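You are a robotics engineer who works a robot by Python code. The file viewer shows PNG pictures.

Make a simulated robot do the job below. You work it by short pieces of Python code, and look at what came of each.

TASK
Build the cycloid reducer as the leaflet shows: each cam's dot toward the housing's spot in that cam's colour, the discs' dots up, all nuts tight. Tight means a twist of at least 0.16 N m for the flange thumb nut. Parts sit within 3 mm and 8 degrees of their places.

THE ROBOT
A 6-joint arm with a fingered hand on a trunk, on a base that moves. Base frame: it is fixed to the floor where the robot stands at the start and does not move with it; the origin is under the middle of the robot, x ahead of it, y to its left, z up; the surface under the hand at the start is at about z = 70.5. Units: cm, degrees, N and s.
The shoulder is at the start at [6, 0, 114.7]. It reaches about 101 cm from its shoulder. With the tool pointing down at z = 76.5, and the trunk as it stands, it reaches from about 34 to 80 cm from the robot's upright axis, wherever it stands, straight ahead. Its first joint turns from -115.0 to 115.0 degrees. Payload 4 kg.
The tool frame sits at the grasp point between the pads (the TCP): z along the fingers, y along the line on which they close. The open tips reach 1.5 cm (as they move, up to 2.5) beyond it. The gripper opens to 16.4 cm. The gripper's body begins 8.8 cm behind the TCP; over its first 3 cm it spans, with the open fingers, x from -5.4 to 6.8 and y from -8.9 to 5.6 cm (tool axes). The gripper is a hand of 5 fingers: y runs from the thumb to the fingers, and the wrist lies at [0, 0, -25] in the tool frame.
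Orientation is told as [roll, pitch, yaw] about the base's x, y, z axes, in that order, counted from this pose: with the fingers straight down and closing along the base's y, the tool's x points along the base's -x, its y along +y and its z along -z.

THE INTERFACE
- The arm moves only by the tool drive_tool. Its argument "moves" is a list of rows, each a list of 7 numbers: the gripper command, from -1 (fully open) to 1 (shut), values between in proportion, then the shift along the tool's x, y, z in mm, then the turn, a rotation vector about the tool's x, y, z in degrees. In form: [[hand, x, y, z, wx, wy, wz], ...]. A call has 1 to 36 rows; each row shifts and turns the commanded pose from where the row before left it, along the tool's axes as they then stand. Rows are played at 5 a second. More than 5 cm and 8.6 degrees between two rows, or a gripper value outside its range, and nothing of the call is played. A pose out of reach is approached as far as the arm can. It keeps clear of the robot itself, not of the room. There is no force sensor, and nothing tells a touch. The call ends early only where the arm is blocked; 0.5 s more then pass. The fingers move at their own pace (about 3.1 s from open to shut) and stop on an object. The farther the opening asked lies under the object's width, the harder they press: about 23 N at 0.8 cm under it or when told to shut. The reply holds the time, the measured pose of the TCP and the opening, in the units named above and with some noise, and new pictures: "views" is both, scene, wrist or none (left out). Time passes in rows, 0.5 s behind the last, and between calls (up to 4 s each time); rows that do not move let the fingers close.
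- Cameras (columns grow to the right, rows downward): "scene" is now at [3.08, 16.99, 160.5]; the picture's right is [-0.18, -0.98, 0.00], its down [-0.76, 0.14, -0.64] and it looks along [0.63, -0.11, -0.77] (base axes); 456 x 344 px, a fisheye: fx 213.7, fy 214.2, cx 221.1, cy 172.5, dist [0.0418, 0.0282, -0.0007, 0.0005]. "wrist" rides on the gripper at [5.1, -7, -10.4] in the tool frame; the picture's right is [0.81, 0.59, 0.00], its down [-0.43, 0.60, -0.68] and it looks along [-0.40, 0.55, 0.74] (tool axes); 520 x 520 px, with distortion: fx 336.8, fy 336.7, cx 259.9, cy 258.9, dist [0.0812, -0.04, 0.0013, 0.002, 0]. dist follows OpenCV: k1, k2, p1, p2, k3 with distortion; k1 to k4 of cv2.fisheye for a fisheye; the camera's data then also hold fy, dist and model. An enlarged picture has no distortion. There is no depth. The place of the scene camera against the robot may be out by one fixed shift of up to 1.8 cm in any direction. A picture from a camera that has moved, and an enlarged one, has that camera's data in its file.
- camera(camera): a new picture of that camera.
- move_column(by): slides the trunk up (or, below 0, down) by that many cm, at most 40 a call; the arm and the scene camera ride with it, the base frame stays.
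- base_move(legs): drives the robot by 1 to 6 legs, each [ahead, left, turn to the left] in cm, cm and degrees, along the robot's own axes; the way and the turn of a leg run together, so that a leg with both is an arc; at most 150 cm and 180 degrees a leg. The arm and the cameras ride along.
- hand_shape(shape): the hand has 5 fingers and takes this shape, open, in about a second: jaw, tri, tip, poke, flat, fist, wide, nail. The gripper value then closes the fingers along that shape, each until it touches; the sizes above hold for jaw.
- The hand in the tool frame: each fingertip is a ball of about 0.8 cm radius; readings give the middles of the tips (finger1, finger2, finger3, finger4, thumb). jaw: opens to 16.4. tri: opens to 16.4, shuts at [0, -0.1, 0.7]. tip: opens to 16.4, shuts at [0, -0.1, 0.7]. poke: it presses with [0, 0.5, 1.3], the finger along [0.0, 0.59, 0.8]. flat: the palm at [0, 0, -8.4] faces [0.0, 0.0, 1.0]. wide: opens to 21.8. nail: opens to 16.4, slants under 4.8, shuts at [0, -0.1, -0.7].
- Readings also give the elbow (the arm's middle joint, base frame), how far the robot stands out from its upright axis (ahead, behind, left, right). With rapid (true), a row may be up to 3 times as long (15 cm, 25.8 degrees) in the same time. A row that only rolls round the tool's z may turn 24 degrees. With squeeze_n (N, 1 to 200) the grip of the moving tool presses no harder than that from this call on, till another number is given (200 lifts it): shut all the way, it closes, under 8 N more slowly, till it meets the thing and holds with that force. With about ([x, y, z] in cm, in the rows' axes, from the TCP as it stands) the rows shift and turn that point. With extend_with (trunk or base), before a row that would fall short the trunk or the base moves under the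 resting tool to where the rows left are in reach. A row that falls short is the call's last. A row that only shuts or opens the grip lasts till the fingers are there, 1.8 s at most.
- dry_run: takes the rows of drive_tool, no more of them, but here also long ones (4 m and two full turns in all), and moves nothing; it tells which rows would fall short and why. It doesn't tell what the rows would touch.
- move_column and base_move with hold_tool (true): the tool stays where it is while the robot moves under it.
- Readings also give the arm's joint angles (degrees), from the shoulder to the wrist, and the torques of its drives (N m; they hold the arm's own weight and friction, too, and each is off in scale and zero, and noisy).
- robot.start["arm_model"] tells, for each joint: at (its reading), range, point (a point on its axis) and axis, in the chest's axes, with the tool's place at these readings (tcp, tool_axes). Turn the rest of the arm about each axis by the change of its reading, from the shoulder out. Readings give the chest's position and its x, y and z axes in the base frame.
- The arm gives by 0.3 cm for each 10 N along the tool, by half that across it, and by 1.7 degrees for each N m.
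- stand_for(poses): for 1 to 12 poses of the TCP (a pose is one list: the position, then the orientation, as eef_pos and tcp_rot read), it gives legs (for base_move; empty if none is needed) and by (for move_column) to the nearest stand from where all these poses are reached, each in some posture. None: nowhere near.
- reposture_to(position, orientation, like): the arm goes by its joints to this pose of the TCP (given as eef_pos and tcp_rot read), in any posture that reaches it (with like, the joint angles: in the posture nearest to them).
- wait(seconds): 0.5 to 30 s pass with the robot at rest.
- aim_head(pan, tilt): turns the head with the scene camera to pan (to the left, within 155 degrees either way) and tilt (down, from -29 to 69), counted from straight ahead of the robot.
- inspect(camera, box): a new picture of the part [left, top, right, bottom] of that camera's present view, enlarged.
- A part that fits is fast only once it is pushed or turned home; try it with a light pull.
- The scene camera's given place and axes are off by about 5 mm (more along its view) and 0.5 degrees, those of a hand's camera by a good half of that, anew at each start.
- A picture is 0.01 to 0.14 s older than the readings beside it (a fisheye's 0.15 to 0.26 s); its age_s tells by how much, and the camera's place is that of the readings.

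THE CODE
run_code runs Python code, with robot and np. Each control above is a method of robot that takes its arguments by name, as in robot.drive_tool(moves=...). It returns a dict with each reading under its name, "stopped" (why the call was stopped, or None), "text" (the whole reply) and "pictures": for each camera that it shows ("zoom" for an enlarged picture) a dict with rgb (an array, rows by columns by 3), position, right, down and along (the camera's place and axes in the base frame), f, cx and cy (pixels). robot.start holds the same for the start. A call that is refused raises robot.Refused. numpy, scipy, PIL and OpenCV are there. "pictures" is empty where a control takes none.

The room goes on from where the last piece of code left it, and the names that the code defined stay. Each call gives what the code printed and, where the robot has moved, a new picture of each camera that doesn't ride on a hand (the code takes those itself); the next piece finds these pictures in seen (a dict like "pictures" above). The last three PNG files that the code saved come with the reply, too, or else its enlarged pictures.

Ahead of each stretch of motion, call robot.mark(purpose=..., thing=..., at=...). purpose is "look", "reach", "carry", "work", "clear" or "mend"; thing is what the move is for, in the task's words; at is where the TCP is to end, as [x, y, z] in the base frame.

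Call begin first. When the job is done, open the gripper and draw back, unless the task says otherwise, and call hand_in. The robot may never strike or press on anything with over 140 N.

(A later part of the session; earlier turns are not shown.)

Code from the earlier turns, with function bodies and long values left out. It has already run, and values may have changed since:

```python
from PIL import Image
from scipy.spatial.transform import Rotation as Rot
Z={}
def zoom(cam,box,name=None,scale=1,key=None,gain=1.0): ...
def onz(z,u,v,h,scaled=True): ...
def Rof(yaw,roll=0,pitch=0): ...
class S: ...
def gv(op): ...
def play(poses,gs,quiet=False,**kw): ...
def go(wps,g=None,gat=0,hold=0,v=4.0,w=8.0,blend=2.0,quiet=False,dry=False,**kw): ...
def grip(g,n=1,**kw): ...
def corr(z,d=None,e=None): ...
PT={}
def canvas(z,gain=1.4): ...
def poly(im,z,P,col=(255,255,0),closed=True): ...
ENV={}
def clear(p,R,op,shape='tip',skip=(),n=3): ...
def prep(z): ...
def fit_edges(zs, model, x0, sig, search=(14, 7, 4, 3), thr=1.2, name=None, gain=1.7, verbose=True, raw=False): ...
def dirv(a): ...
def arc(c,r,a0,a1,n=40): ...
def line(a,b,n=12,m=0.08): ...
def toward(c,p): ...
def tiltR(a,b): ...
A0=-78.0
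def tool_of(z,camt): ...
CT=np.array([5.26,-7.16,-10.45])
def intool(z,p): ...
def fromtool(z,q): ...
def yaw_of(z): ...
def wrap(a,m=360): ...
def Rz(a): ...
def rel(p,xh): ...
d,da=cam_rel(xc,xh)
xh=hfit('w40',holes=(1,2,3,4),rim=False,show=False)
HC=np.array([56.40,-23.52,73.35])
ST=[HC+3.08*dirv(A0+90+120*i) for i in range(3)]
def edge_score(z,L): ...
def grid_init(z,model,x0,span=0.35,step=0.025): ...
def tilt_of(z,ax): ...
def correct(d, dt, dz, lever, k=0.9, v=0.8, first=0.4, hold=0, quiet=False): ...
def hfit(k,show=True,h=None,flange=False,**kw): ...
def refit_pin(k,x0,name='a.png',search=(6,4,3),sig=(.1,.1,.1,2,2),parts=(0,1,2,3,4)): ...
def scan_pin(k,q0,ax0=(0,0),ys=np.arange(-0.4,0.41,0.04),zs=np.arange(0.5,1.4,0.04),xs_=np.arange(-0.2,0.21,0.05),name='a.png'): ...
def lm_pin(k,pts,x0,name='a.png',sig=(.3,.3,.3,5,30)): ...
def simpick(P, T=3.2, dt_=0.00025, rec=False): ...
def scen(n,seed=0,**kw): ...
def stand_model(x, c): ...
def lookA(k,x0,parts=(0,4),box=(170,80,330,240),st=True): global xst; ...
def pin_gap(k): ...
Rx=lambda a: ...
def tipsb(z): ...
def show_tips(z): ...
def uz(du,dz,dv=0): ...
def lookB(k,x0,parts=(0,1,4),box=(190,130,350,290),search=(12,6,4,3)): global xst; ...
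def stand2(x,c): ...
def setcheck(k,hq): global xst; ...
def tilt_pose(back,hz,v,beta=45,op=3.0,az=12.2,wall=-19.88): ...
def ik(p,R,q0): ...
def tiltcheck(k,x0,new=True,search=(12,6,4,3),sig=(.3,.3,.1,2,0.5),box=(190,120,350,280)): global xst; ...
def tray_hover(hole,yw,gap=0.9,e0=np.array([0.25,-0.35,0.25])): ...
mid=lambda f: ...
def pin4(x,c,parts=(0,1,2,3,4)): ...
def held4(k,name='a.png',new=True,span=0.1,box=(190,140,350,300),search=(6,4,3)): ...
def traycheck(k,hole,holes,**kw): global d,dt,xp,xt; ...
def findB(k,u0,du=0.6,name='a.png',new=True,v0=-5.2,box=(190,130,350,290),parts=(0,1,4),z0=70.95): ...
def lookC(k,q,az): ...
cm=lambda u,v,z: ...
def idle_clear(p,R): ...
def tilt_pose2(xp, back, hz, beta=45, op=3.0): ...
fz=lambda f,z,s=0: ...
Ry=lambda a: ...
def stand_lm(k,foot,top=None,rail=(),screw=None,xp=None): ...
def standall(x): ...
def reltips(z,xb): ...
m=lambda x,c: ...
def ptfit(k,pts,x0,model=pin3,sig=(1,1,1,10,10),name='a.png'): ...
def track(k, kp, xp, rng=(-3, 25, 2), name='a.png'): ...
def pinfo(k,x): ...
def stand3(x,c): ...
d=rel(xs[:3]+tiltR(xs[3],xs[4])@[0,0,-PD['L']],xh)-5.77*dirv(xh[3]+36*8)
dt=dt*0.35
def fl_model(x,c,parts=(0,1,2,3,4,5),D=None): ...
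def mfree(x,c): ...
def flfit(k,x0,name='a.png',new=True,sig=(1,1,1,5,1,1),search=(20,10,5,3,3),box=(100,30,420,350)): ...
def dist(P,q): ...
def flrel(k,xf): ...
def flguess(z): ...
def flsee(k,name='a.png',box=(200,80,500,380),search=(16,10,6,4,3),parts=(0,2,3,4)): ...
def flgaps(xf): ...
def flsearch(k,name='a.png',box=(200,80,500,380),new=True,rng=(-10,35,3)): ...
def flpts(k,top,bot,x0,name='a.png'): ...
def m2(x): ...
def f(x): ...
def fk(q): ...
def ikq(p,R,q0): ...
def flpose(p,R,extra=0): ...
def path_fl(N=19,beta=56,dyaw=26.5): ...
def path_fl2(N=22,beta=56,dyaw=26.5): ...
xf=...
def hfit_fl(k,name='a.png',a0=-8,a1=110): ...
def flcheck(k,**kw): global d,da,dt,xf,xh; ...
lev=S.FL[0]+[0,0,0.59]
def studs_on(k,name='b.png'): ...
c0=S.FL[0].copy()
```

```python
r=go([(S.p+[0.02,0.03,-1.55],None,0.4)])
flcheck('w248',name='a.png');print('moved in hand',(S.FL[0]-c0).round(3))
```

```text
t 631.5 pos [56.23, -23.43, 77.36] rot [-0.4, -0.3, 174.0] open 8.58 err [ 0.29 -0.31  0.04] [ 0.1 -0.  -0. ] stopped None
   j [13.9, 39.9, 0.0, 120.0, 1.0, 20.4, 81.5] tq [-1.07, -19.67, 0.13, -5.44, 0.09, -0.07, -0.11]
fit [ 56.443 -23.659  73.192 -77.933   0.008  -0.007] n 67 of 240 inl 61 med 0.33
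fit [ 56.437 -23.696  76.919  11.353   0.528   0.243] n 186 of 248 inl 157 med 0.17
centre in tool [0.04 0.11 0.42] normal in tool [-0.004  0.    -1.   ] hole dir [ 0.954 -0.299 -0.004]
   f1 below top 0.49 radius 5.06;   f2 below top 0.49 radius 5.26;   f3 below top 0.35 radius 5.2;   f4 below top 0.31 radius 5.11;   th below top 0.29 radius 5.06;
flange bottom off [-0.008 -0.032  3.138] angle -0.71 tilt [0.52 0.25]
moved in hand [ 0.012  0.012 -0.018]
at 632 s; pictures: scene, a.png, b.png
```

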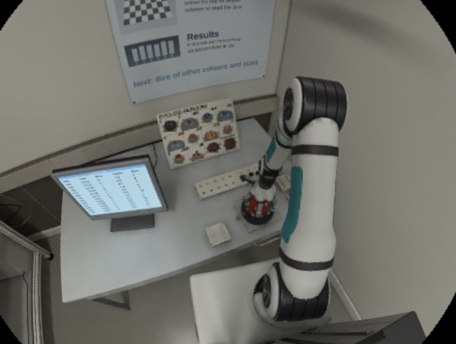

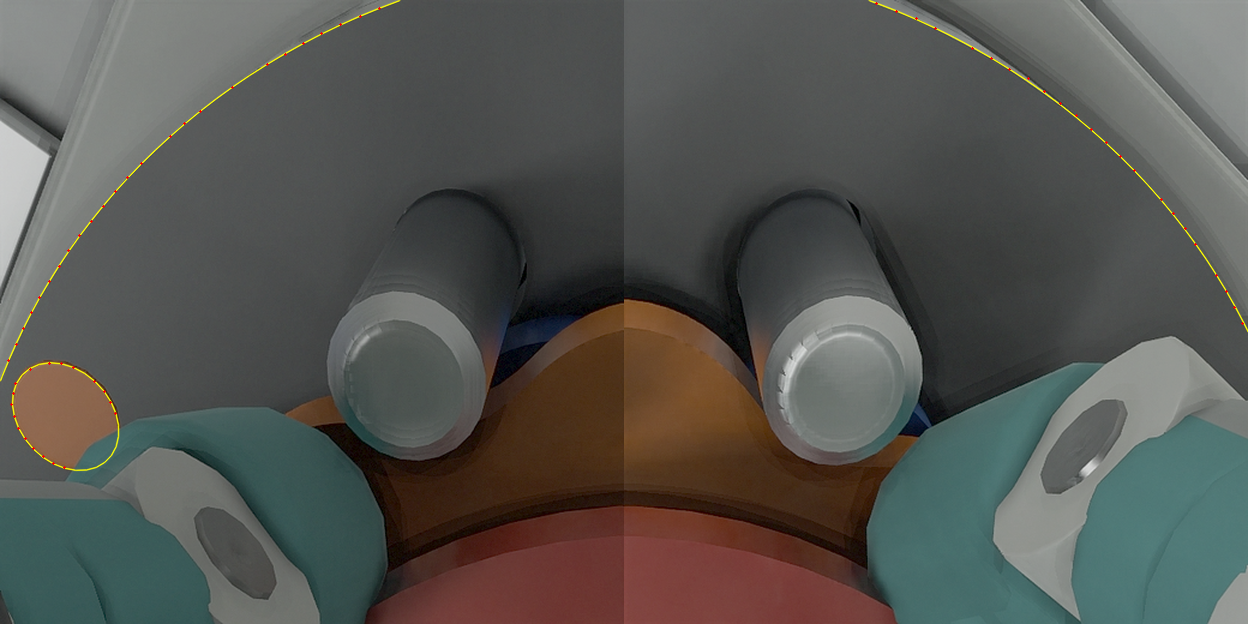

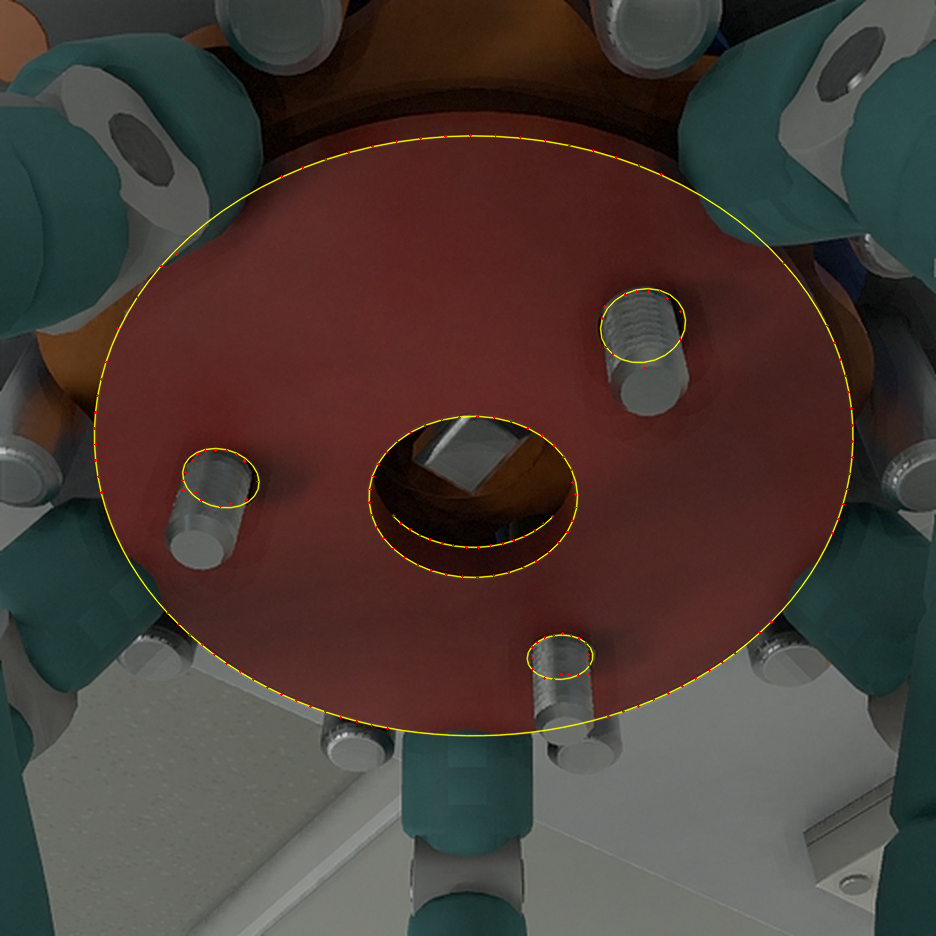

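```python
robot.mark(purpose='clear',thing='flange',at=[S.p[0],S.p[1],80.5])
r=play([(S.p+[0,0,0.0],S.R.copy()),(S.p+[0,0,0.1],S.R.copy())],[gv(9.9)]*2,squeeze_n=200);print(r['fingertips'])
flcheck('w249',name=None)
zs=zoom('scene',[232,160,272,195],'a.png',1.8,key='s249',gain=1.3)
Image.fromarray(canvas(corr(Z['w84']),1.5)).save('c.png')
```

```text
t 632.9 pos [56.29, -23.34, 77.53] rot [-0.3, -0.3, 174.2] open 9.89 err [ 0.35 -0.22  0.11] [ 0.  -0.   0.2] stopped None
   j [13.9, 39.9, 0.0, 120.0, 1.0, 20.4, 81.5] tq [-1.29, -18.2, 0.21, -5.4, 0.04, 0.0, -0.09]
[[5.51, -1.8, 0.7], [3.41, 4.73, 0.73], [-3.4, 4.72, 0.72], [-5.4, -1.81, 0.57], [0.04, -5.71, 0.61]]
fit [ 56.348 -23.559  73.426 -78.     -0.003  -0.008] n 48 of 240 inl 46 med 0.3
fit [ 56.352 -23.617  77.014  11.987   0.013   0.   ] n 206 of 248 inl 185 med 0.14
centre in tool [0.03 0.12 0.57] normal in tool [-0.009 -0.009 -1.   ] hole dir [ 0.951 -0.309 -0.006]
   f1 below top 0.3 radius 5.79;   f2 below top 0.37 radius 5.83;   f3 below top 0.3 radius 5.82;   f4 below top 0.08 radius 5.7;   th below top 0.13 radius 5.71;
flange bottom off [ 0.004 -0.058  2.998] angle -0.01 tilt [0.02 0.01]
at 633 s; pictures: scene, b.png, a.png, c.png
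```

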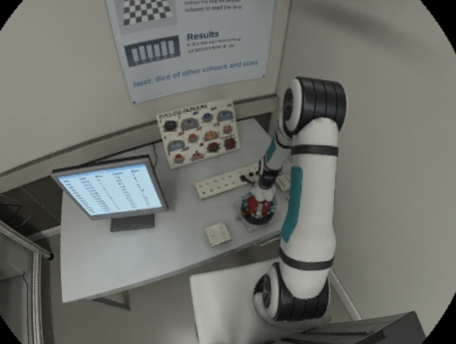

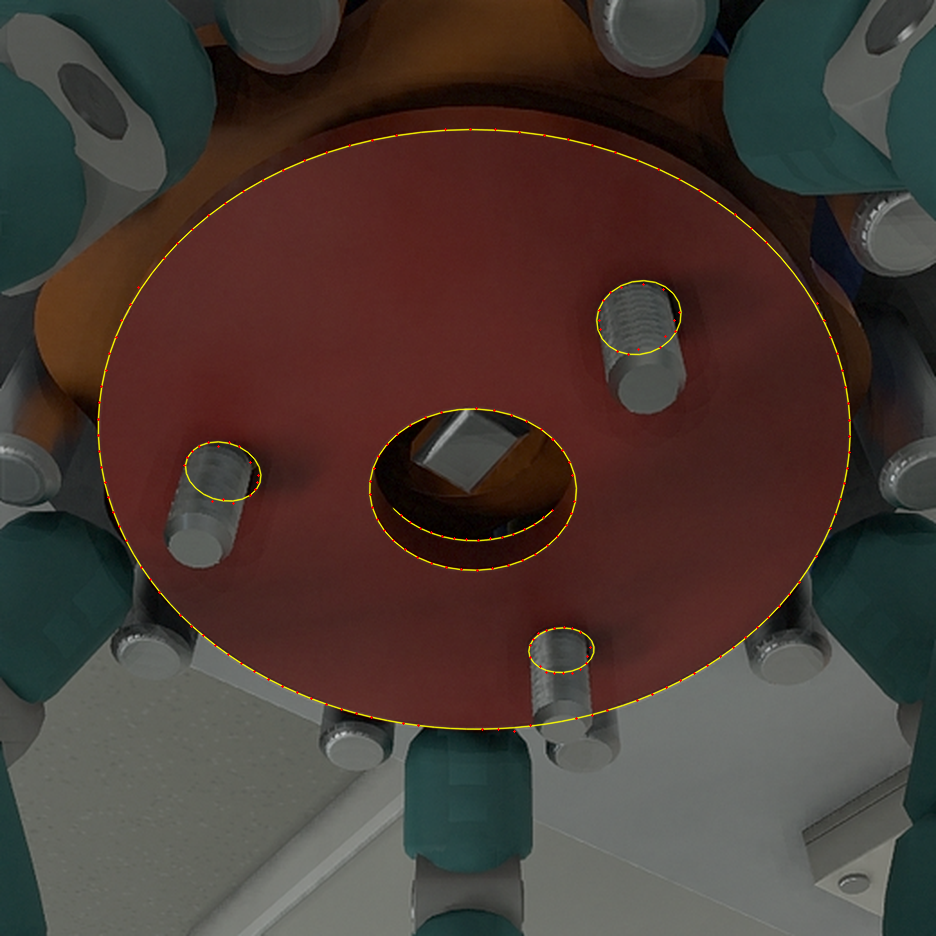

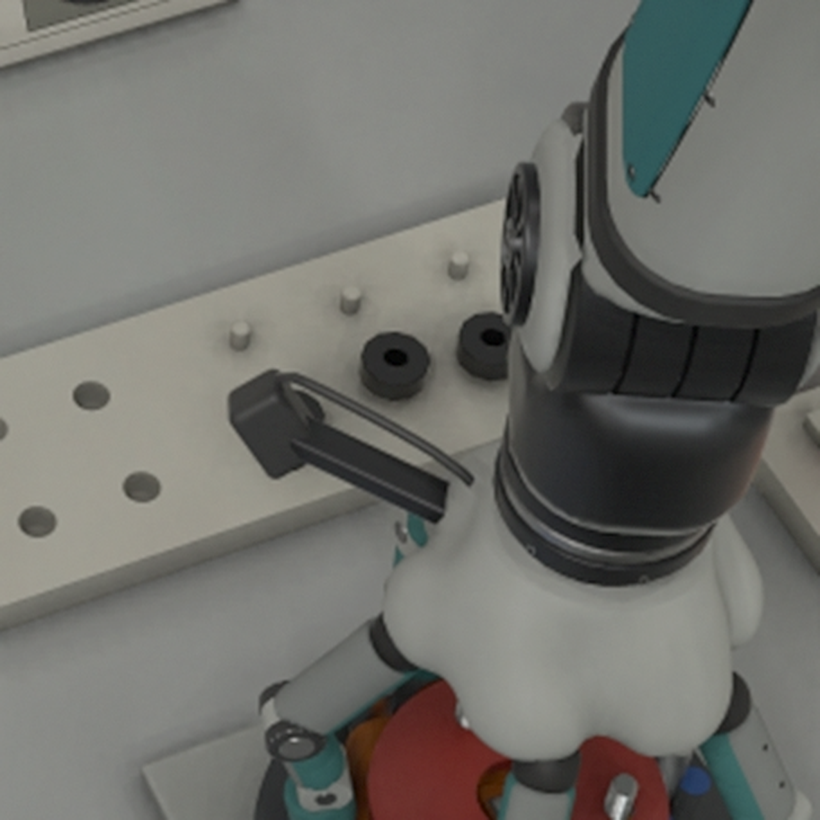

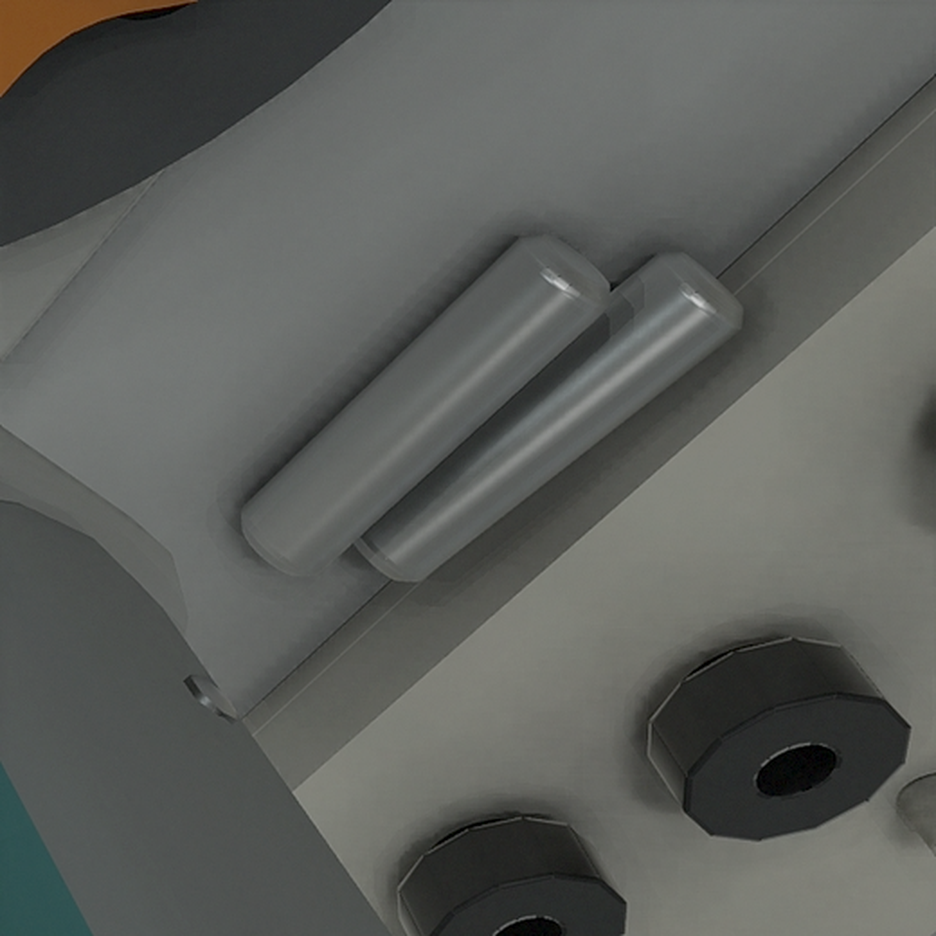

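```python
ENV.pop('red');ENV['flange']=('cyl',HC.copy(),4.56,73.35+3.6)
c=corr(Z['s249'])
for q in((241,330),(351,293),(459,259)):print('peg',onz(c,*q,72.9).round(2))
for q in((395,356),(492,337)):print('nut',onz(c,*q,73.35).round(2))
for q,k in(((92,396),'P25'),((142,487),'P15')):print('hole',onz(c,*q,72.0).round(2),PT.get(k))
ND=dict(R=1.3,r=0.42,H=1.1)
def nut_model(x,c,D=None,parts=(0,1,2)):
    D=D or ND;T=tiltR(x[4],x[5]);A=toward(c,x[:3]);V=[D['R']*dirv(x[3]+30*i) for i in range(13)]
    top=[line(V[i]*0.85+V[i+1]*0.15,V[i]*0.15+V[i+1]*0.85,6) for i in range(12)]
    bot=[top[i]-[0,0,D['H']] for i in range(12) if abs(wrap(x[3]+30*i+15-D.get('A',A)))<55]
    L=(top if 0 in parts else [])+([arc([0,0,0],D['r'],0,360,30)] if 1 in parts else [])+(bot if 2 in parts else [])
    return [P@T.T+x[:3] for P in L]
for k,q,nm in(('w84',(797,770),'a.png'),('w22_n',(246,378),'b.png')):
    z=Z[k];c=corr(z);p=onz(c,*q,73.35);A=toward(c,p);best=(-1,None)
    for an in range(0,30,2):
        for R_ in (1.2,1.25,1.3,1.35,1.4):
            x=np.r_[p,an,0,0];s=edge_score(z,nut_model(x,c,dict(R=R_,r=.42,H=1.1),(0,)))
            if s>best[0]:best=(s,an,R_)
    Ls=len(nut_model(np.r_[p,best[1],0,0],c))
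    an0=best[1];sel=[i for i in range(12) if abs(wrap(an0+30*i+15-A))<55]
    def m(x,c):
        V=[x[4]*dirv(x[3]+30*i) for i in range(13)];top=[line(V[i]*0.85+V[i+1]*0.15,V[i]*0.15+V[i+1]*0.85,6) for i in range(12)]
        return [P+x[:3] for P in top+[arc([0,0,0],x[5],0,360,30)]+[top[i]-[0,0,x[6]] for i in sel]]
    x=fit_edges(z,m,np.r_[p,an0,best[2],0.42,1.1],[1,1,.001,5,.2,.1,.3],search=(12,7,4,3),thr=0.6,name=nm,gain=2.0)
```

```text
peg [ 79.11 -20.61  72.9 ]
peg [ 80.11 -24.98  72.9 ]
peg [ 81.   -29.33  72.9 ]
nut [ 76.62 -25.63  73.35]
nut [ 76.86 -29.3   73.35]
hole [ 77.77 -14.86  72.  ] [ 77.563 -14.761  75.253]
hole [ 73.49 -15.76  72.  ] [ 73.343 -15.663  75.25 ]
fit [ 76.308 -25.669  73.35   12.749   1.241   0.424   0.935] n 111 of 120 inl 85 med 0.38
fit [ 76.903 -29.455  73.35   13.03    1.248   0.436   0.97 ] n 121 of 126 inl 115 med 0.34
at 633 s; pictures: a.png, b.png
```

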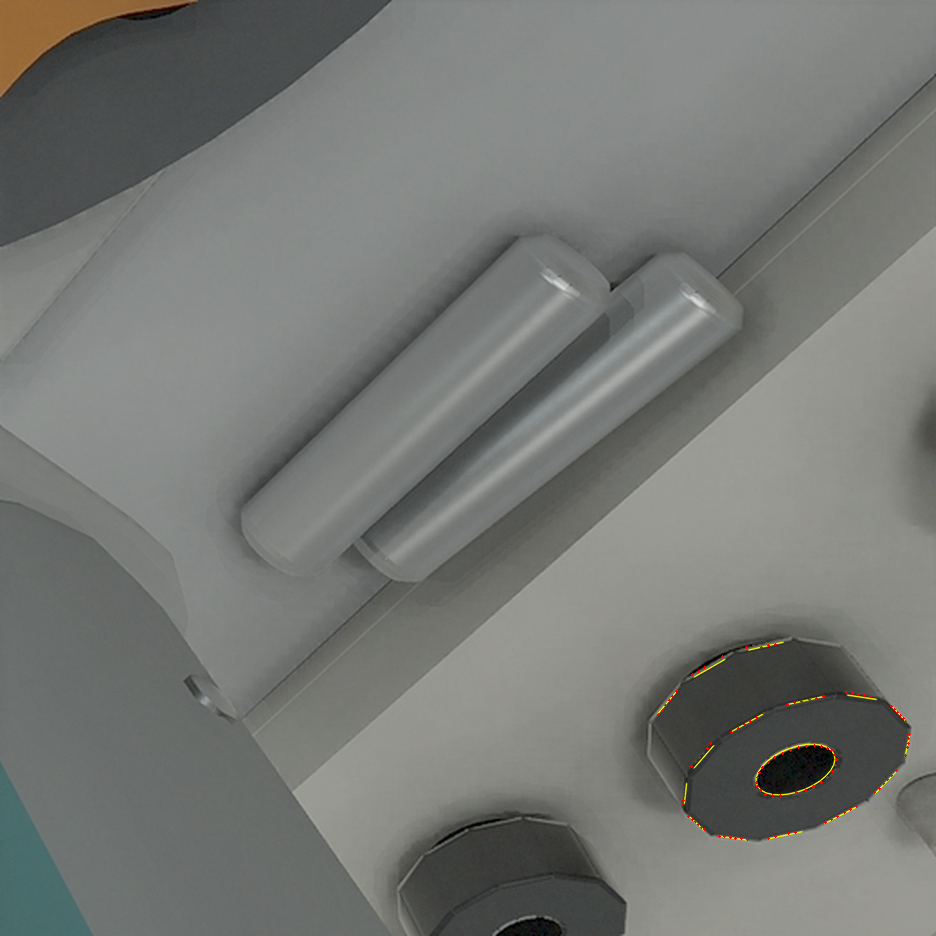

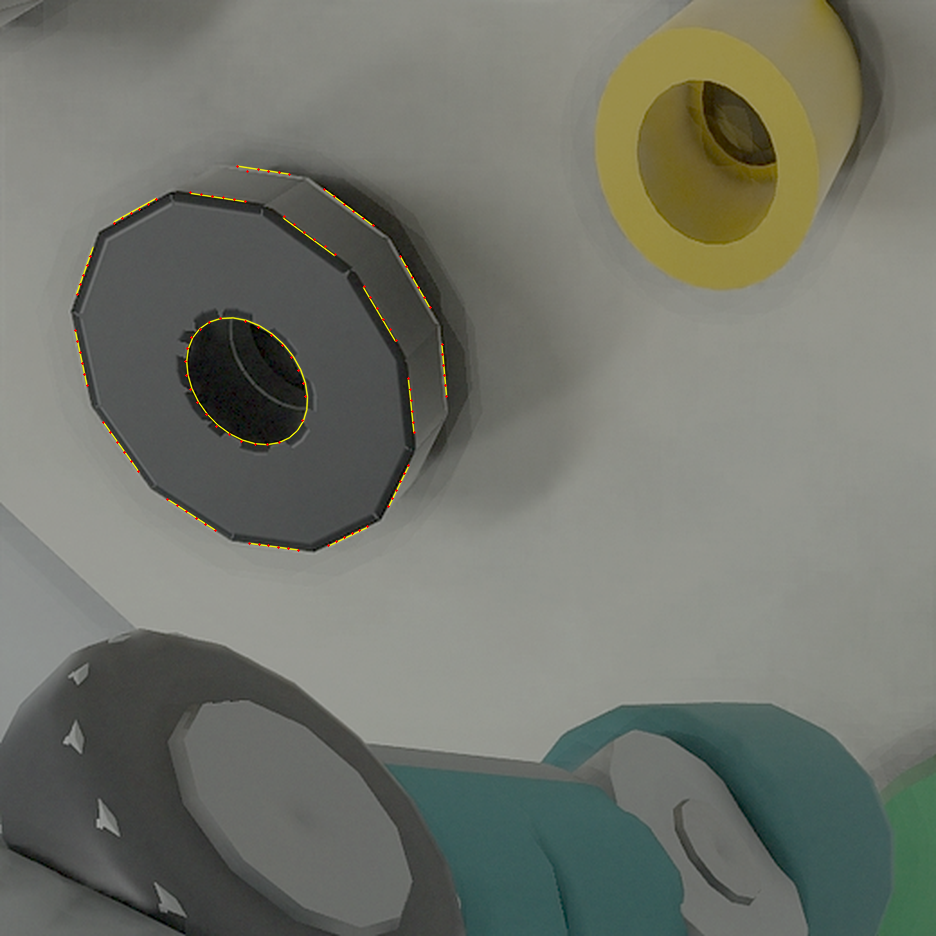

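```python
ND=dict(R=1.25,r=0.432,H=0.97)
NP=[np.array([74.71,-21.32,73.35]),np.array([76.55,-25.65,73.35]),np.array([76.9,-29.38,73.35])]
for i,p in enumerate(((79.11,-20.61),(80.11,-24.98),(81.0,-29.33))):ENV['peg%d'%i]=('cyl',np.r_[p,72.],0.35,73.0)
for i in range(3):ENV['N%d'%i]=('cyl',NP[i].copy(),1.25,73.35)
GN=np.array([0.02,0.12,0.40])
def nut_m(sel,parts=(0,1,2)):
    def m(x,c):
        T=tiltR(x[4],x[5]);V=[ND['R']*dirv(x[3]+30*i) for i in range(13)];top=[line(V[i]*0.85+V[i+1]*0.15,V[i]*0.15+V[i+1]*0.85,6) for i in range(12)]
        L=(top if 0 in parts else [])+([arc([0,0,0],ND['r'],0,360,30)] if 1 in parts else [])+([top[i]-[0,0,ND['H']] for i in sel] if 2 in parts else [])
        return [P@T.T+x[:3] for P in L]
    return m
def nutfit(k,p,name='a.png',new=True,span=0.5,box=(200,160,320,280),tilt=(0,0),st=0.3,parts=(0,1,2),verbose=True,sp=1):
    z=zoom('wrist',box,None,1.8,key=k) if new else Z[k];c=corr(z);p=fromtool(z,p) if np.linalg.norm(p)<20 else np.array(p,float)
    x=grid_init(z,lambda x,c:[arc(x[:3],ND['r'],0,360,30),arc(x[:3],ND['R']*0.98,0,360,50)],np.r_[p,0,tilt],span,0.04);best=(-1,None)
    for an in np.arange(0,30,1.5):
        x[3]=an;s=edge_score(z,nut_m([],(0,))(x,c))
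        if s>best[0]:best=(s,x.copy())
    x=best[1];A=toward(c,x[:3]);sel=[i for i in range(12) if abs(wrap(x[3]+30*i+15-A))<50]
    x=fit_edges(z,nut_m(sel,parts),x,[sp,sp,sp,5,st,st],search=(8,5,3,3),thr=0.6,name=name,gain=2.2,verbose=verbose)
    q=intool(z,x[:3]);print('nut in tool',q.round(3),'angle in hand',round(wrap(x[3]-yaw_of(z),30),1));return x,q
def reach_nut(i,yw,op=3.7,up=80.4,gat=0.9,dry=False,w=8):
    robot.mark(purpose='reach',thing='flange thumb nut',at=[round(float(v),1) for v in NP[i]+[0,0,0.4]])
    Rn=Rof(yw);tg=NP[i]+[0,0,2.3]-Rn@np.array([0.02,0.12,0])-np.array([0.35,-0.35,0.15])
    W=[(np.r_[S.p[:2],up],None,1.8),(np.r_[tg[:2],78.5],Rn,3.2),(tg,None,1.5)]
    return go(W,g=gv(op),gat=gat,blend=1.0,dry=dry,w=w)
print(clear(NP[0]+[0,0,0.3],Rof(-84),3.7,'jaw',skip=('N0',)))
r=reach_nut(0,-84);print(r['fingertips'])
xn,q=nutfit('w250',NP[0],box=(190,130,330,270))
```

```text
[(0.02, 'tray', 'f1'), (0.59, 'N1', 'f4'), (1.25, 'peg0', 'f2')]
t 637.0 pos [74.78, -21.19, 75.56] rot [0.1, -0.1, -84.1] open 3.59 err [ 0.54 -0.19  0.06] [-0.1 -0.1 -0.1] stopped None
   j [7.7, 58.6, 0.0, 82.4, 0.0, 38.7, -13.1] tq [-1.36, -25.29, 0.3, -7.74, 0.04, -0.02, -0.05]
[[2.41, -0.82, 0.61], [1.49, 2.07, 0.54], [-1.54, 2.28, 0.62], [-2.48, -0.83, 0.71], [-0.05, -2.59, 0.67]]
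fit [ 74.763 -21.271  73.166  21.428  -1.619  -2.409] n 89 of 120 inl 76 med 0.29
nut in tool [-0.032  0.014  2.302] angle in hand -14.4
at 637 s; pictures: scene, a.png
```

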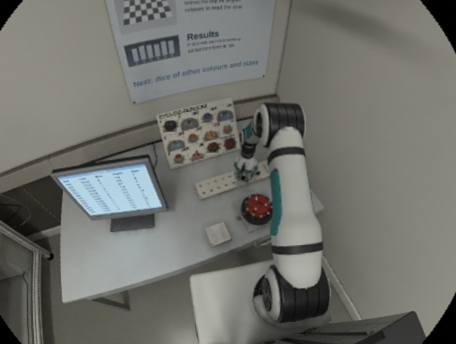

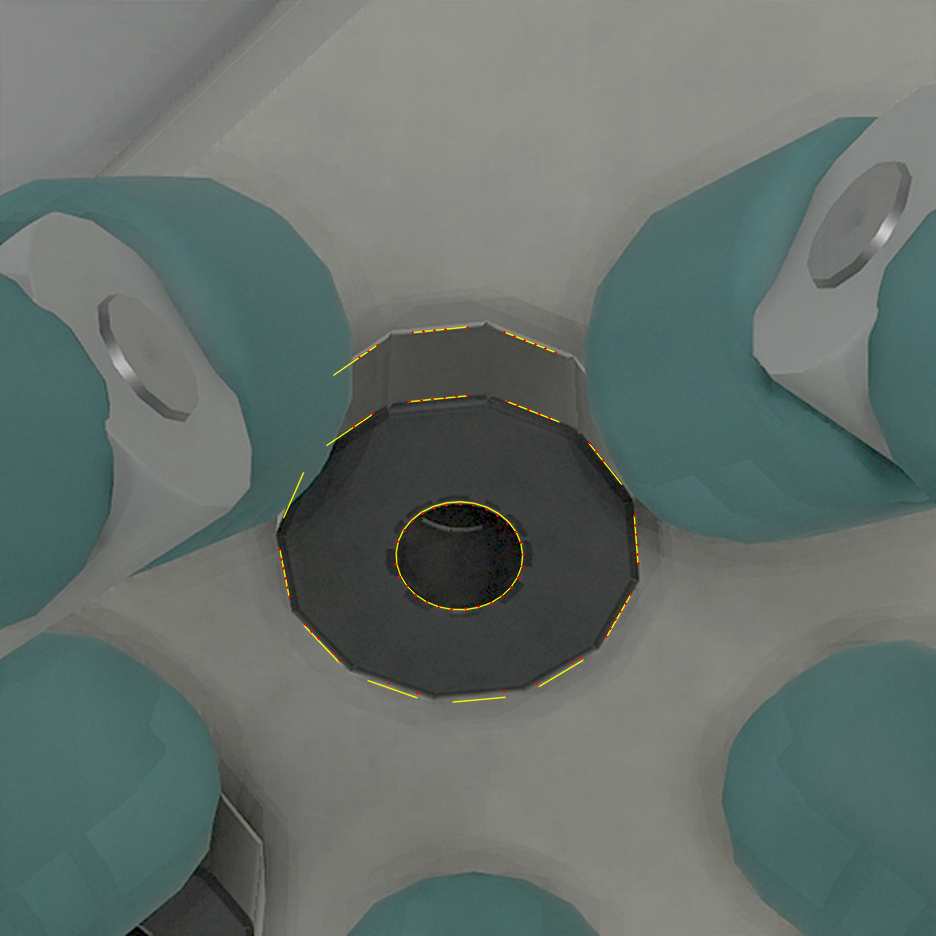

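```python
xn,q=nutfit('w250',xn[:3],new=False,st=0.01,span=0.1,name=None)
mv=S.R@(q-GN);print(mv)
P0_=S.p.copy()
r=go([(P0_+[mv[0]*0.7,mv[1]*0.7,-0.7],None,0.8),(P0_+[mv[0]*0.7,mv[1]*0.7,mv[2]],None,0.6)],blend=0.3,hold=0)
xn,q=nutfit('w251',GN,st=0.01,box=(190,160,330,300));print(r['fingertips'])
```

```text
fit [ 74.768 -21.274  73.17   20.927  -0.     -0.   ] n 86 of 120 inl 81 med 0.44
nut in tool [-0.036  0.02   2.299] angle in hand -14.9
[-0.094 -0.066 -1.899]
t 638.0 pos [74.85, -21.32, 73.74] rot [0.2, -0.1, -84.1] open 3.59 err [ 0.67 -0.27  0.14] [-0.1 -0.2 -0.1] stopped None
   j [7.8, 60.8, 0.0, 81.3, 0.0, 37.7, -13.2] tq [-0.93, -25.65, 0.45, -7.83, 0.05, -0.01, -0.12]
fit [ 74.775 -21.26   73.133  21.094   0.      0.   ] n 101 of 120 inl 62 med 0.83
nut in tool [0.116 0.027 0.589] angle in hand -14.7
[[2.41, -0.82, 0.61], [1.49, 2.07, 0.54], [-1.54, 2.28, 0.62], [-2.48, -0.83, 0.71], [-0.05, -2.59, 0.67]]
at 638 s; pictures: scene, a.png
```

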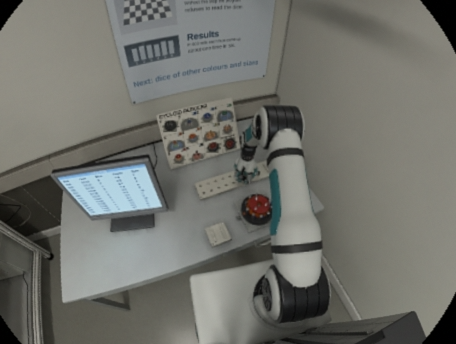

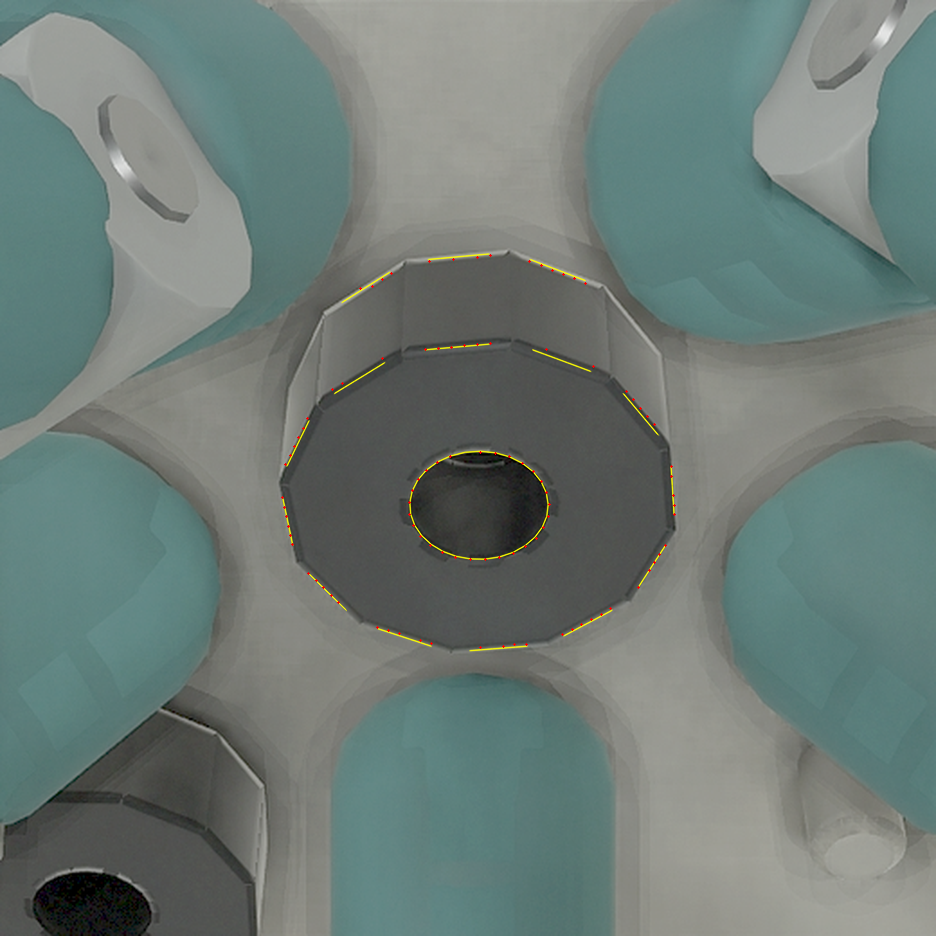

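```python
def nut_m(sel,parts=(0,1,2)):
    def m(x,c):
        T=tiltR(x[4],x[5]);V=[ND['R']*dirv(x[3]+30*i)-[0,0,0.04] for i in range(13)];top=[line(V[i]*0.85+V[i+1]*0.15,V[i]*0.15+V[i+1]*0.85,6) for i in range(12)]
        L=([top[i] for i in range(12) if i not in sel] if 0 in parts else [])+([arc([0,0,-0.02],ND['r'],0,360,30)] if 1 in parts else [])+([top[i]-[0,0,ND['H']] for i in sel] if 2 in parts else [])
        return [P@T.T+x[:3] for P in L]
    return m
z=Z['w251'];A=toward(corr(z),xn[:3]);sel=[i for i in range(12) if abs(wrap(xn[3]+30*i+15-A))<50]
def mfree(x,c):
    ND['r'],ND['H']=x[4],x[5];return nut_m(sel)(np.r_[x[:4],0,0],c)
y=fit_edges(z,mfree,np.r_[xn[:4],0.43,0.95],[1,1,1,5,.1,.2],search=(5,3,2),thr=0.6);ND['r'],ND['H']=float(y[4]),float(y[5]);print(ND,intool(z,y[:3]))
r=play([(S.p+[0,0,-0.19],S.R.copy())],[S.g],quiet=True)
r=grip(1.0,n=3,squeeze_n=8);print(r['fingertips'])
xn,q=nutfit('w252',GN,st=3,box=(200,170,320,290),span=0.25)
```

```text
fit [ 74.744 -21.242  73.2    21.254   0.435   0.911] n 88 of 102 inl 82 med 0.33
{'R': 1.25, 'r': 0.4346348044230991, 'H': 0.9107215091371081} [ 0.138 -0.003  0.522]
t 639.6 pos [74.51, -21.43, 73.72] rot [0.1, -0.1, -84.1] open 1.81 err [ 0.33 -0.38  0.31] [-0.1 -0.1 -0.1] stopped None
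   j [7.9, 60.8, 0.0, 81.4, -0.1, 37.6, -13.2] tq [-1.94, -23.5, 0.3, -7.4, 0.18, -0.16, -0.1]
[[1.9, -0.57, 0.74], [1.14, 1.66, 0.68], [-1.08, 1.49, 0.7], [-1.67, -0.44, 0.74], [0.03, -1.75, 0.73]]
fit [ 74.831 -21.26   73.254  20.564   1.122   0.816] n 46 of 102 inl 46 med 0.25
nut in tool [0.173 0.166 0.482] angle in hand 14.7
at 640 s; pictures: scene, a.png
```

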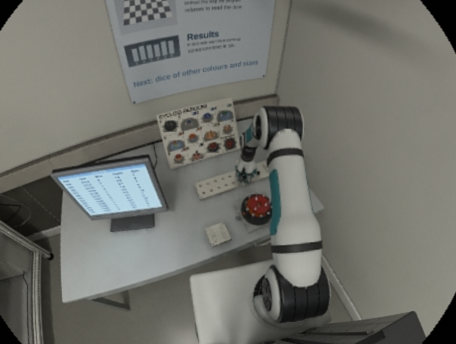

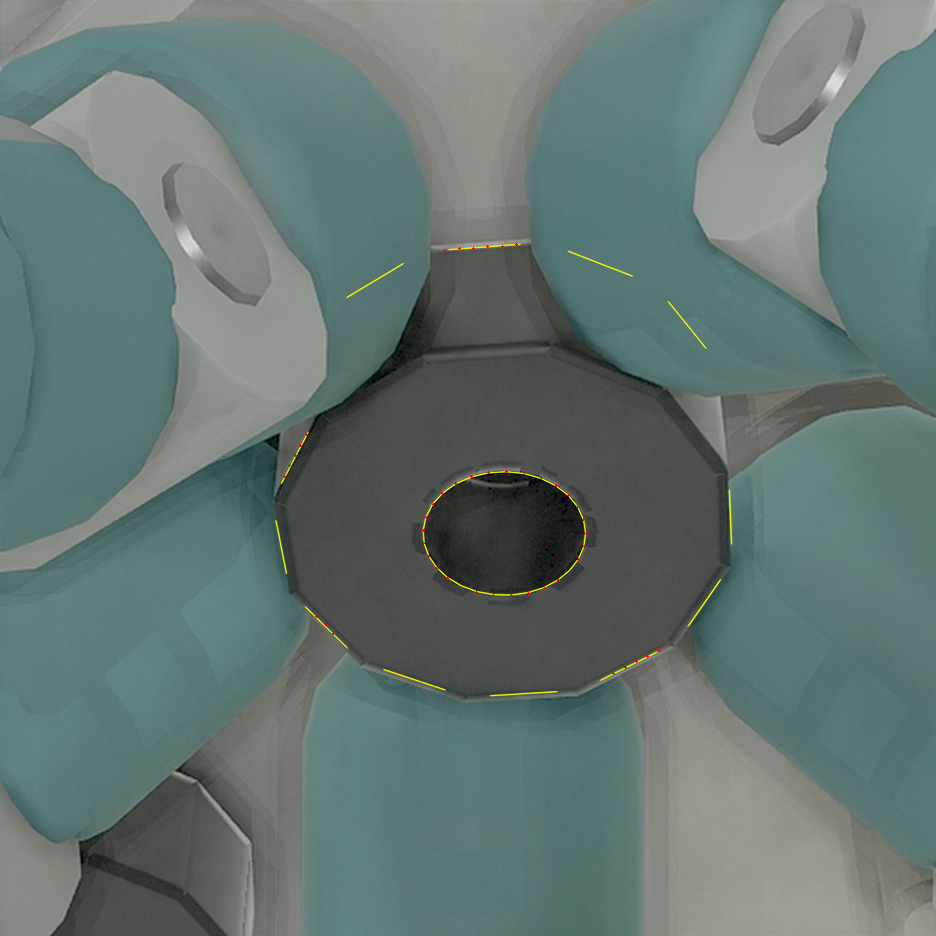

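```python
def heldnut(k,name='b.png',new=True,st=2,span=0.2,verbose=False):
    z=prep(zoom('wrist',(200,170,320,290),None,1.8,key=k) if new else Z[k]);z['teal']=np.zeros_like(z['teal']);c=corr(z)
    t0=tilt_of(z,S.ax);x=grid_init(z,lambda x,c:[arc(x[:3],ND['r'],0,360,30),arc(x[:3],ND['R']*0.98,toward(c,x[:3])+80,toward(c,x[:3])+280,30)],np.r_[fromtool(z,S.held),0,t0],span,0.025);A=toward(c,x[:3]);best=(-1,None)
    def mk(an):
        far=[i for i in range(12) if abs(wrap(an+30*i+15-A))>62];near=[i for i in range(12) if abs(wrap(an+30*i+15-A))<9]
        def m(x,c):
            T=tiltR(x[4],x[5]);V=[ND['R']*dirv(x[3]+30*i)-[0,0,0.04] for i in range(13)];top=[line(V[i]*0.85+V[i+1]*0.15,V[i]*0.15+V[i+1]*0.85,6) for i in range(12)]
            return [P@T.T+x[:3] for P in [top[i] for i in far]+[arc([0,0,-0.02],ND['r'],0,360,30)]+[top[i]-[0,0,ND['H']] for i in near]]
        return m
    for an in np.arange(0,30,1.5):
        x[3]=an;L=mk(an)(x,c);s=edge_score(z,L)/len(np.concatenate(L))
        if s>best[0]:best=(s,x.copy())
    x=best[1];x=fit_edges(z,mk(x[3]),x,[.1,.1,.1,5,st,st],search=(6,4,3,2),thr=0.6,name=name,gain=2.2,verbose=verbose)
    pt,Rt=tool_of(z,CT);q=intool(z,x[:3]);print('nut in tool',q.round(3),'moved',(q-S.held).round(2),'angle in hand',round(wrap(x[3]-yaw_of(z),30),1),'tilt',x[4:].round(1));S.held=q
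    return x
S.held=q.copy();S.ax=np.array([0,0,1.]);xn=heldnut('w252',new=False,verbose=True,name=None)
def carry_nut(si,yw,zb=5.08+0.6,v=2.2):
    robot.mark(purpose='carry',thing='flange thumb nut',at=[round(float(ST[si][0]),1),round(float(ST[si][1]),1),80.0])
    Rn=Rof(yw);tg=np.r_[ST[si][:2],HC[2]+zb+1.35]-Rn@S.held-np.array([0.35,-0.25,0.1]);a=S.p[:2].copy();u=tg[:2]-a
    rv=Rot.from_matrix(Rn@S.R.T).as_rotvec();Rs=lambda s:Rot.from_rotvec(rv*s).as_matrix()@S.R
    W=[(S.p+[0,0,1.8],None,0.8),(np.r_[a+0.08*u,78.0],Rs(0.15),1.6),(np.r_[a+0.45*u,81.2],Rs(0.55),v),(np.r_[tg[:2],81.1],Rn,v),(tg,None,0.6)]
    return go(W,blend=0.8,w=8)
r=carry_nut(1,20);print(r['fingertips'])
xn=heldnut('w253n',verbose=True)
xh=hfit('w253',flange=True)
```

```text
fit [ 74.84  -21.265  73.241  20.197   0.956   0.345] n 75 of 84 inl 74 med 0.28
nut in tool [0.166 0.174 0.495] moved [-0.01  0.01  0.01] angle in hand 14.4 tilt [1.  0.3]
t 643.5 pos [54.26, -21.58, 80.94] rot [0.0, -0.4, 20.2] open 1.84 err [ 0.05 -0.49  0.17] [ 0.1 -0.4  0.2] stopped None
   j [11.9, 32.5, 0.0, 126.1, 0.8, 20.9, -122.5] tq [-1.47, -16.96, 0.31, -5.96, -0.1, 0.13, -0.07]
[[1.77, -0.59, 0.54], [1.23, 1.6, 0.65], [-1.0, 1.44, 0.61], [-1.55, -0.43, 0.59], [-0.04, -1.58, 0.71]]
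fit [ 54.179 -21.38   80.646   1.905   0.457  -0.905] n 69 of 84 inl 60 med 0.2
nut in tool [0.188 0.22  0.348] moved [ 0.02  0.05 -0.15] angle in hand 11.7 tilt [ 0.5 -0.9]
fit [ 56.358 -23.369  73.392 -78.021  -0.013  -0.009] n 98 of 132 inl 97 med 0.11
at 644 s; pictures: scene, b.png, a.png
```

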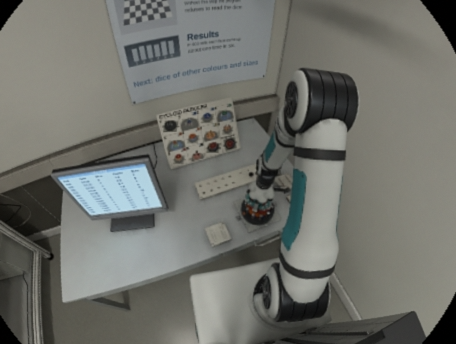

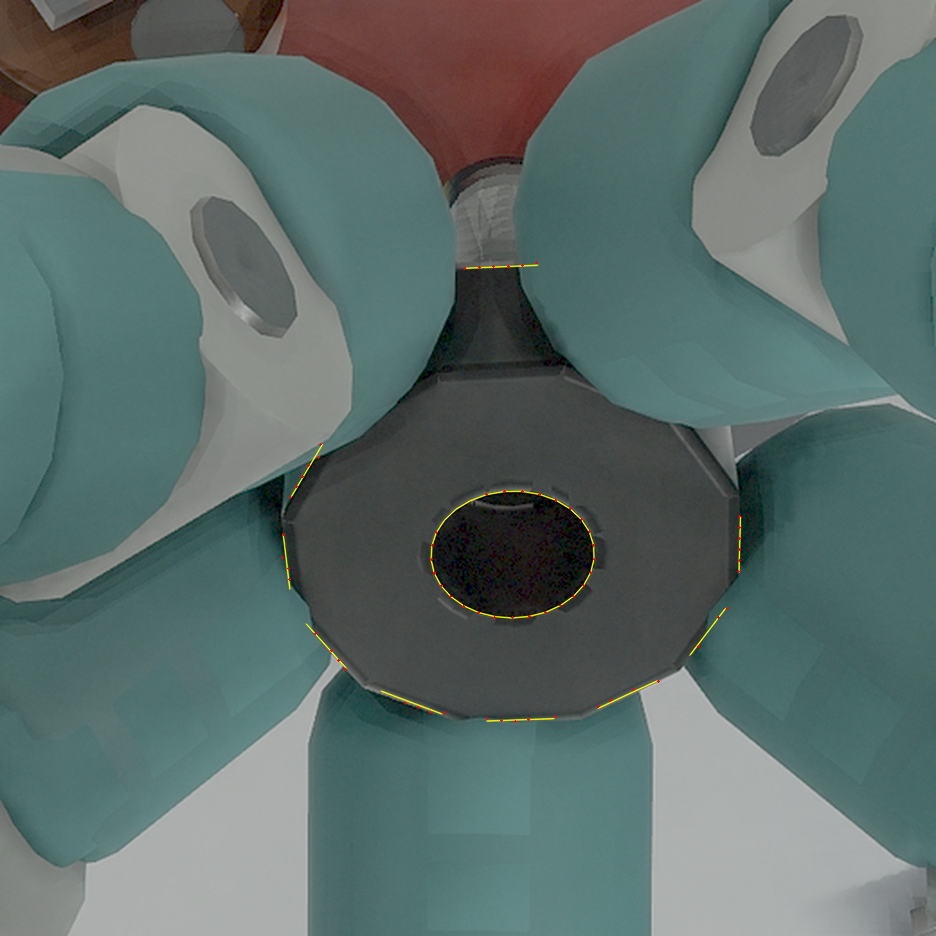

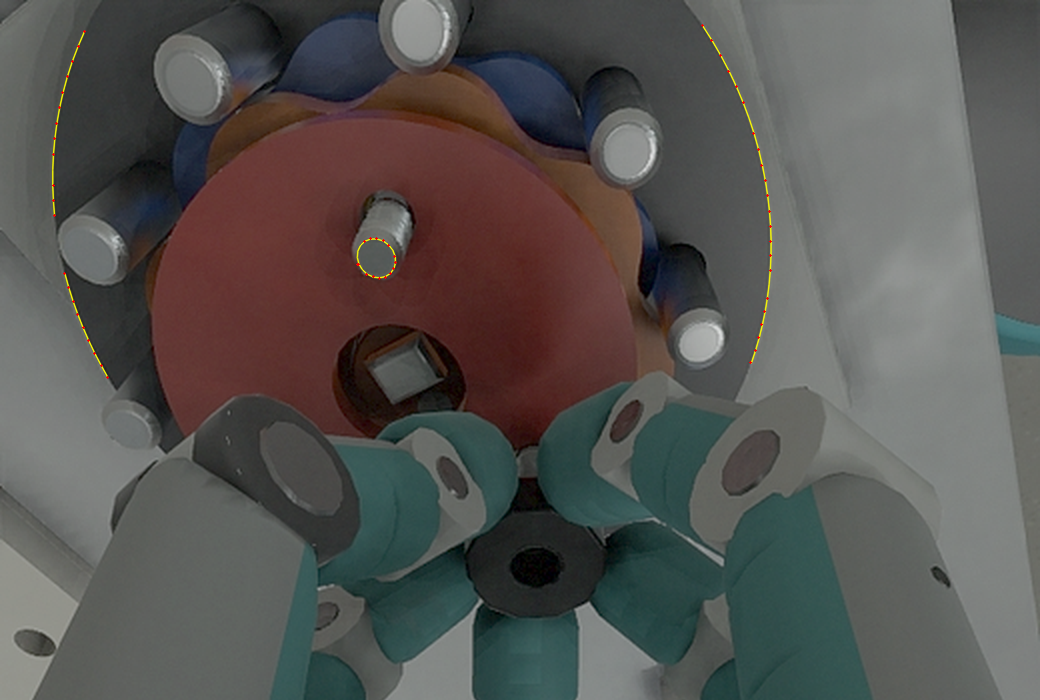

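```python
NH=1.35
def nutcheck(k,si,show=False,name='b.png'):
    global xh,xn,d
    xn=heldnut(k+'n',name=name);xh=hfit(k,flange=True,show=show)
    d=rel(xn[:3]-[0,0,NH],xh)-3.08*dirv(xh[3]+90+120*si);print('nut bottom off stud',d.round(3));return d
d=rel(xn[:3]-[0,0,NH],xh)-3.08*dirv(xh[3]+90+120);print(d)
r=correct(d,np.array([0.2,-0.4]),5.25-d[2],S.held+[0,0,NH],k=0.8,v=0.35,first=0.4)
nutcheck('w254',1);
```

```text
[-0.119 -0.302  5.905]
t 644.4 pos [54.56, -21.2, 80.16] rot [0.0, 0.4, 20.2] open 1.84 err [ 0.25 -0.36  0.04] [ 0.1 -0.   0.2] stopped None
   j [11.1, 34.0, 0.0, 125.1, -0.8, 21.1, -120.1] tq [-1.01, -17.72, 0.16, -5.66, 0.08, -0.07, -0.13]
nut in tool [0.145 0.225 0.362] moved [-0.04  0.    0.01] angle in hand 10.1 tilt [-0.4  0.5]
fit [ 56.426 -23.449  73.299 -78.011   0.035  -0.01 ] n 99 of 130 inl 96 med 0.09
nut bottom off stud [ 0.114 -0.025  5.197]
at 644 s; pictures: scene, b.png
```

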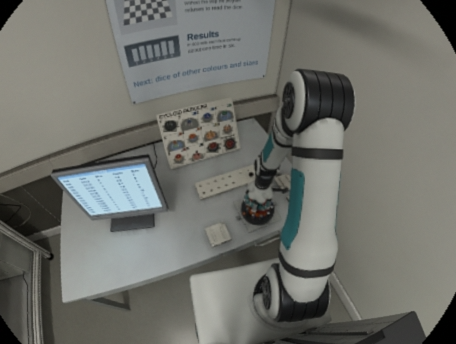

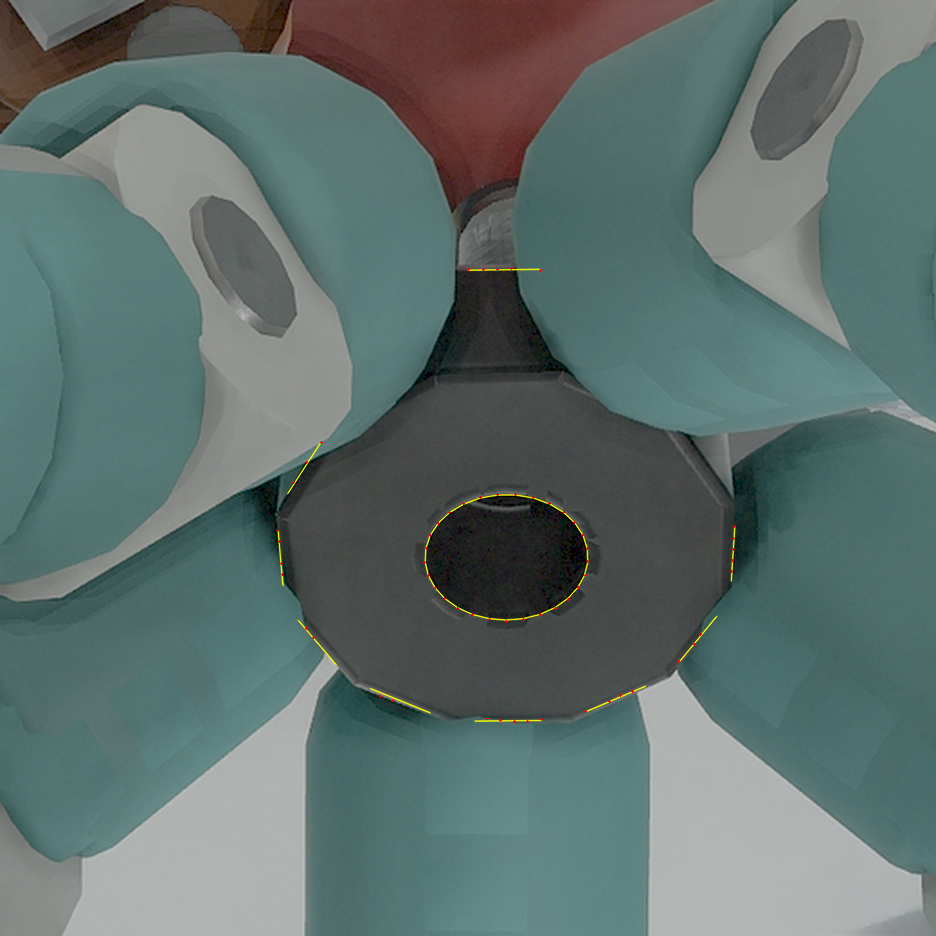

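```python
r=go([(S.p+[-0.07,0.0,-0.42],None,0.15)]);print(r['fingertips'])
nutcheck('w255',1);
```

```text
t 645.3 pos [54.55, -21.09, 79.68] rot [0.0, 0.4, 20.2] open 1.85 err [ 0.31 -0.25 -0.02] [ 0.1 -0.   0.2] stopped None
   j [11.0, 34.7, 0.0, 125.0, -0.8, 20.6, -120.0] tq [-2.1, -17.61, 0.16, -6.76, 0.04, -0.52, -0.06]
[[1.77, -0.5, 0.62], [1.08, 1.63, 0.59], [-1.0, 1.44, 0.61], [-1.56, -0.5, 0.57], [-0.04, -1.58, 0.71]]
nut in tool [0.146 0.218 0.337] moved [ 0.   -0.01 -0.02] angle in hand 9.6 tilt [-0.5  1.1]
fit [ 56.398 -23.389  73.297 -77.944   0.01    0.035] n 99 of 124 inl 96 med 0.11
nut bottom off stud [0.091 0.029 4.769]
at 645 s; pictures: scene, b.png
```

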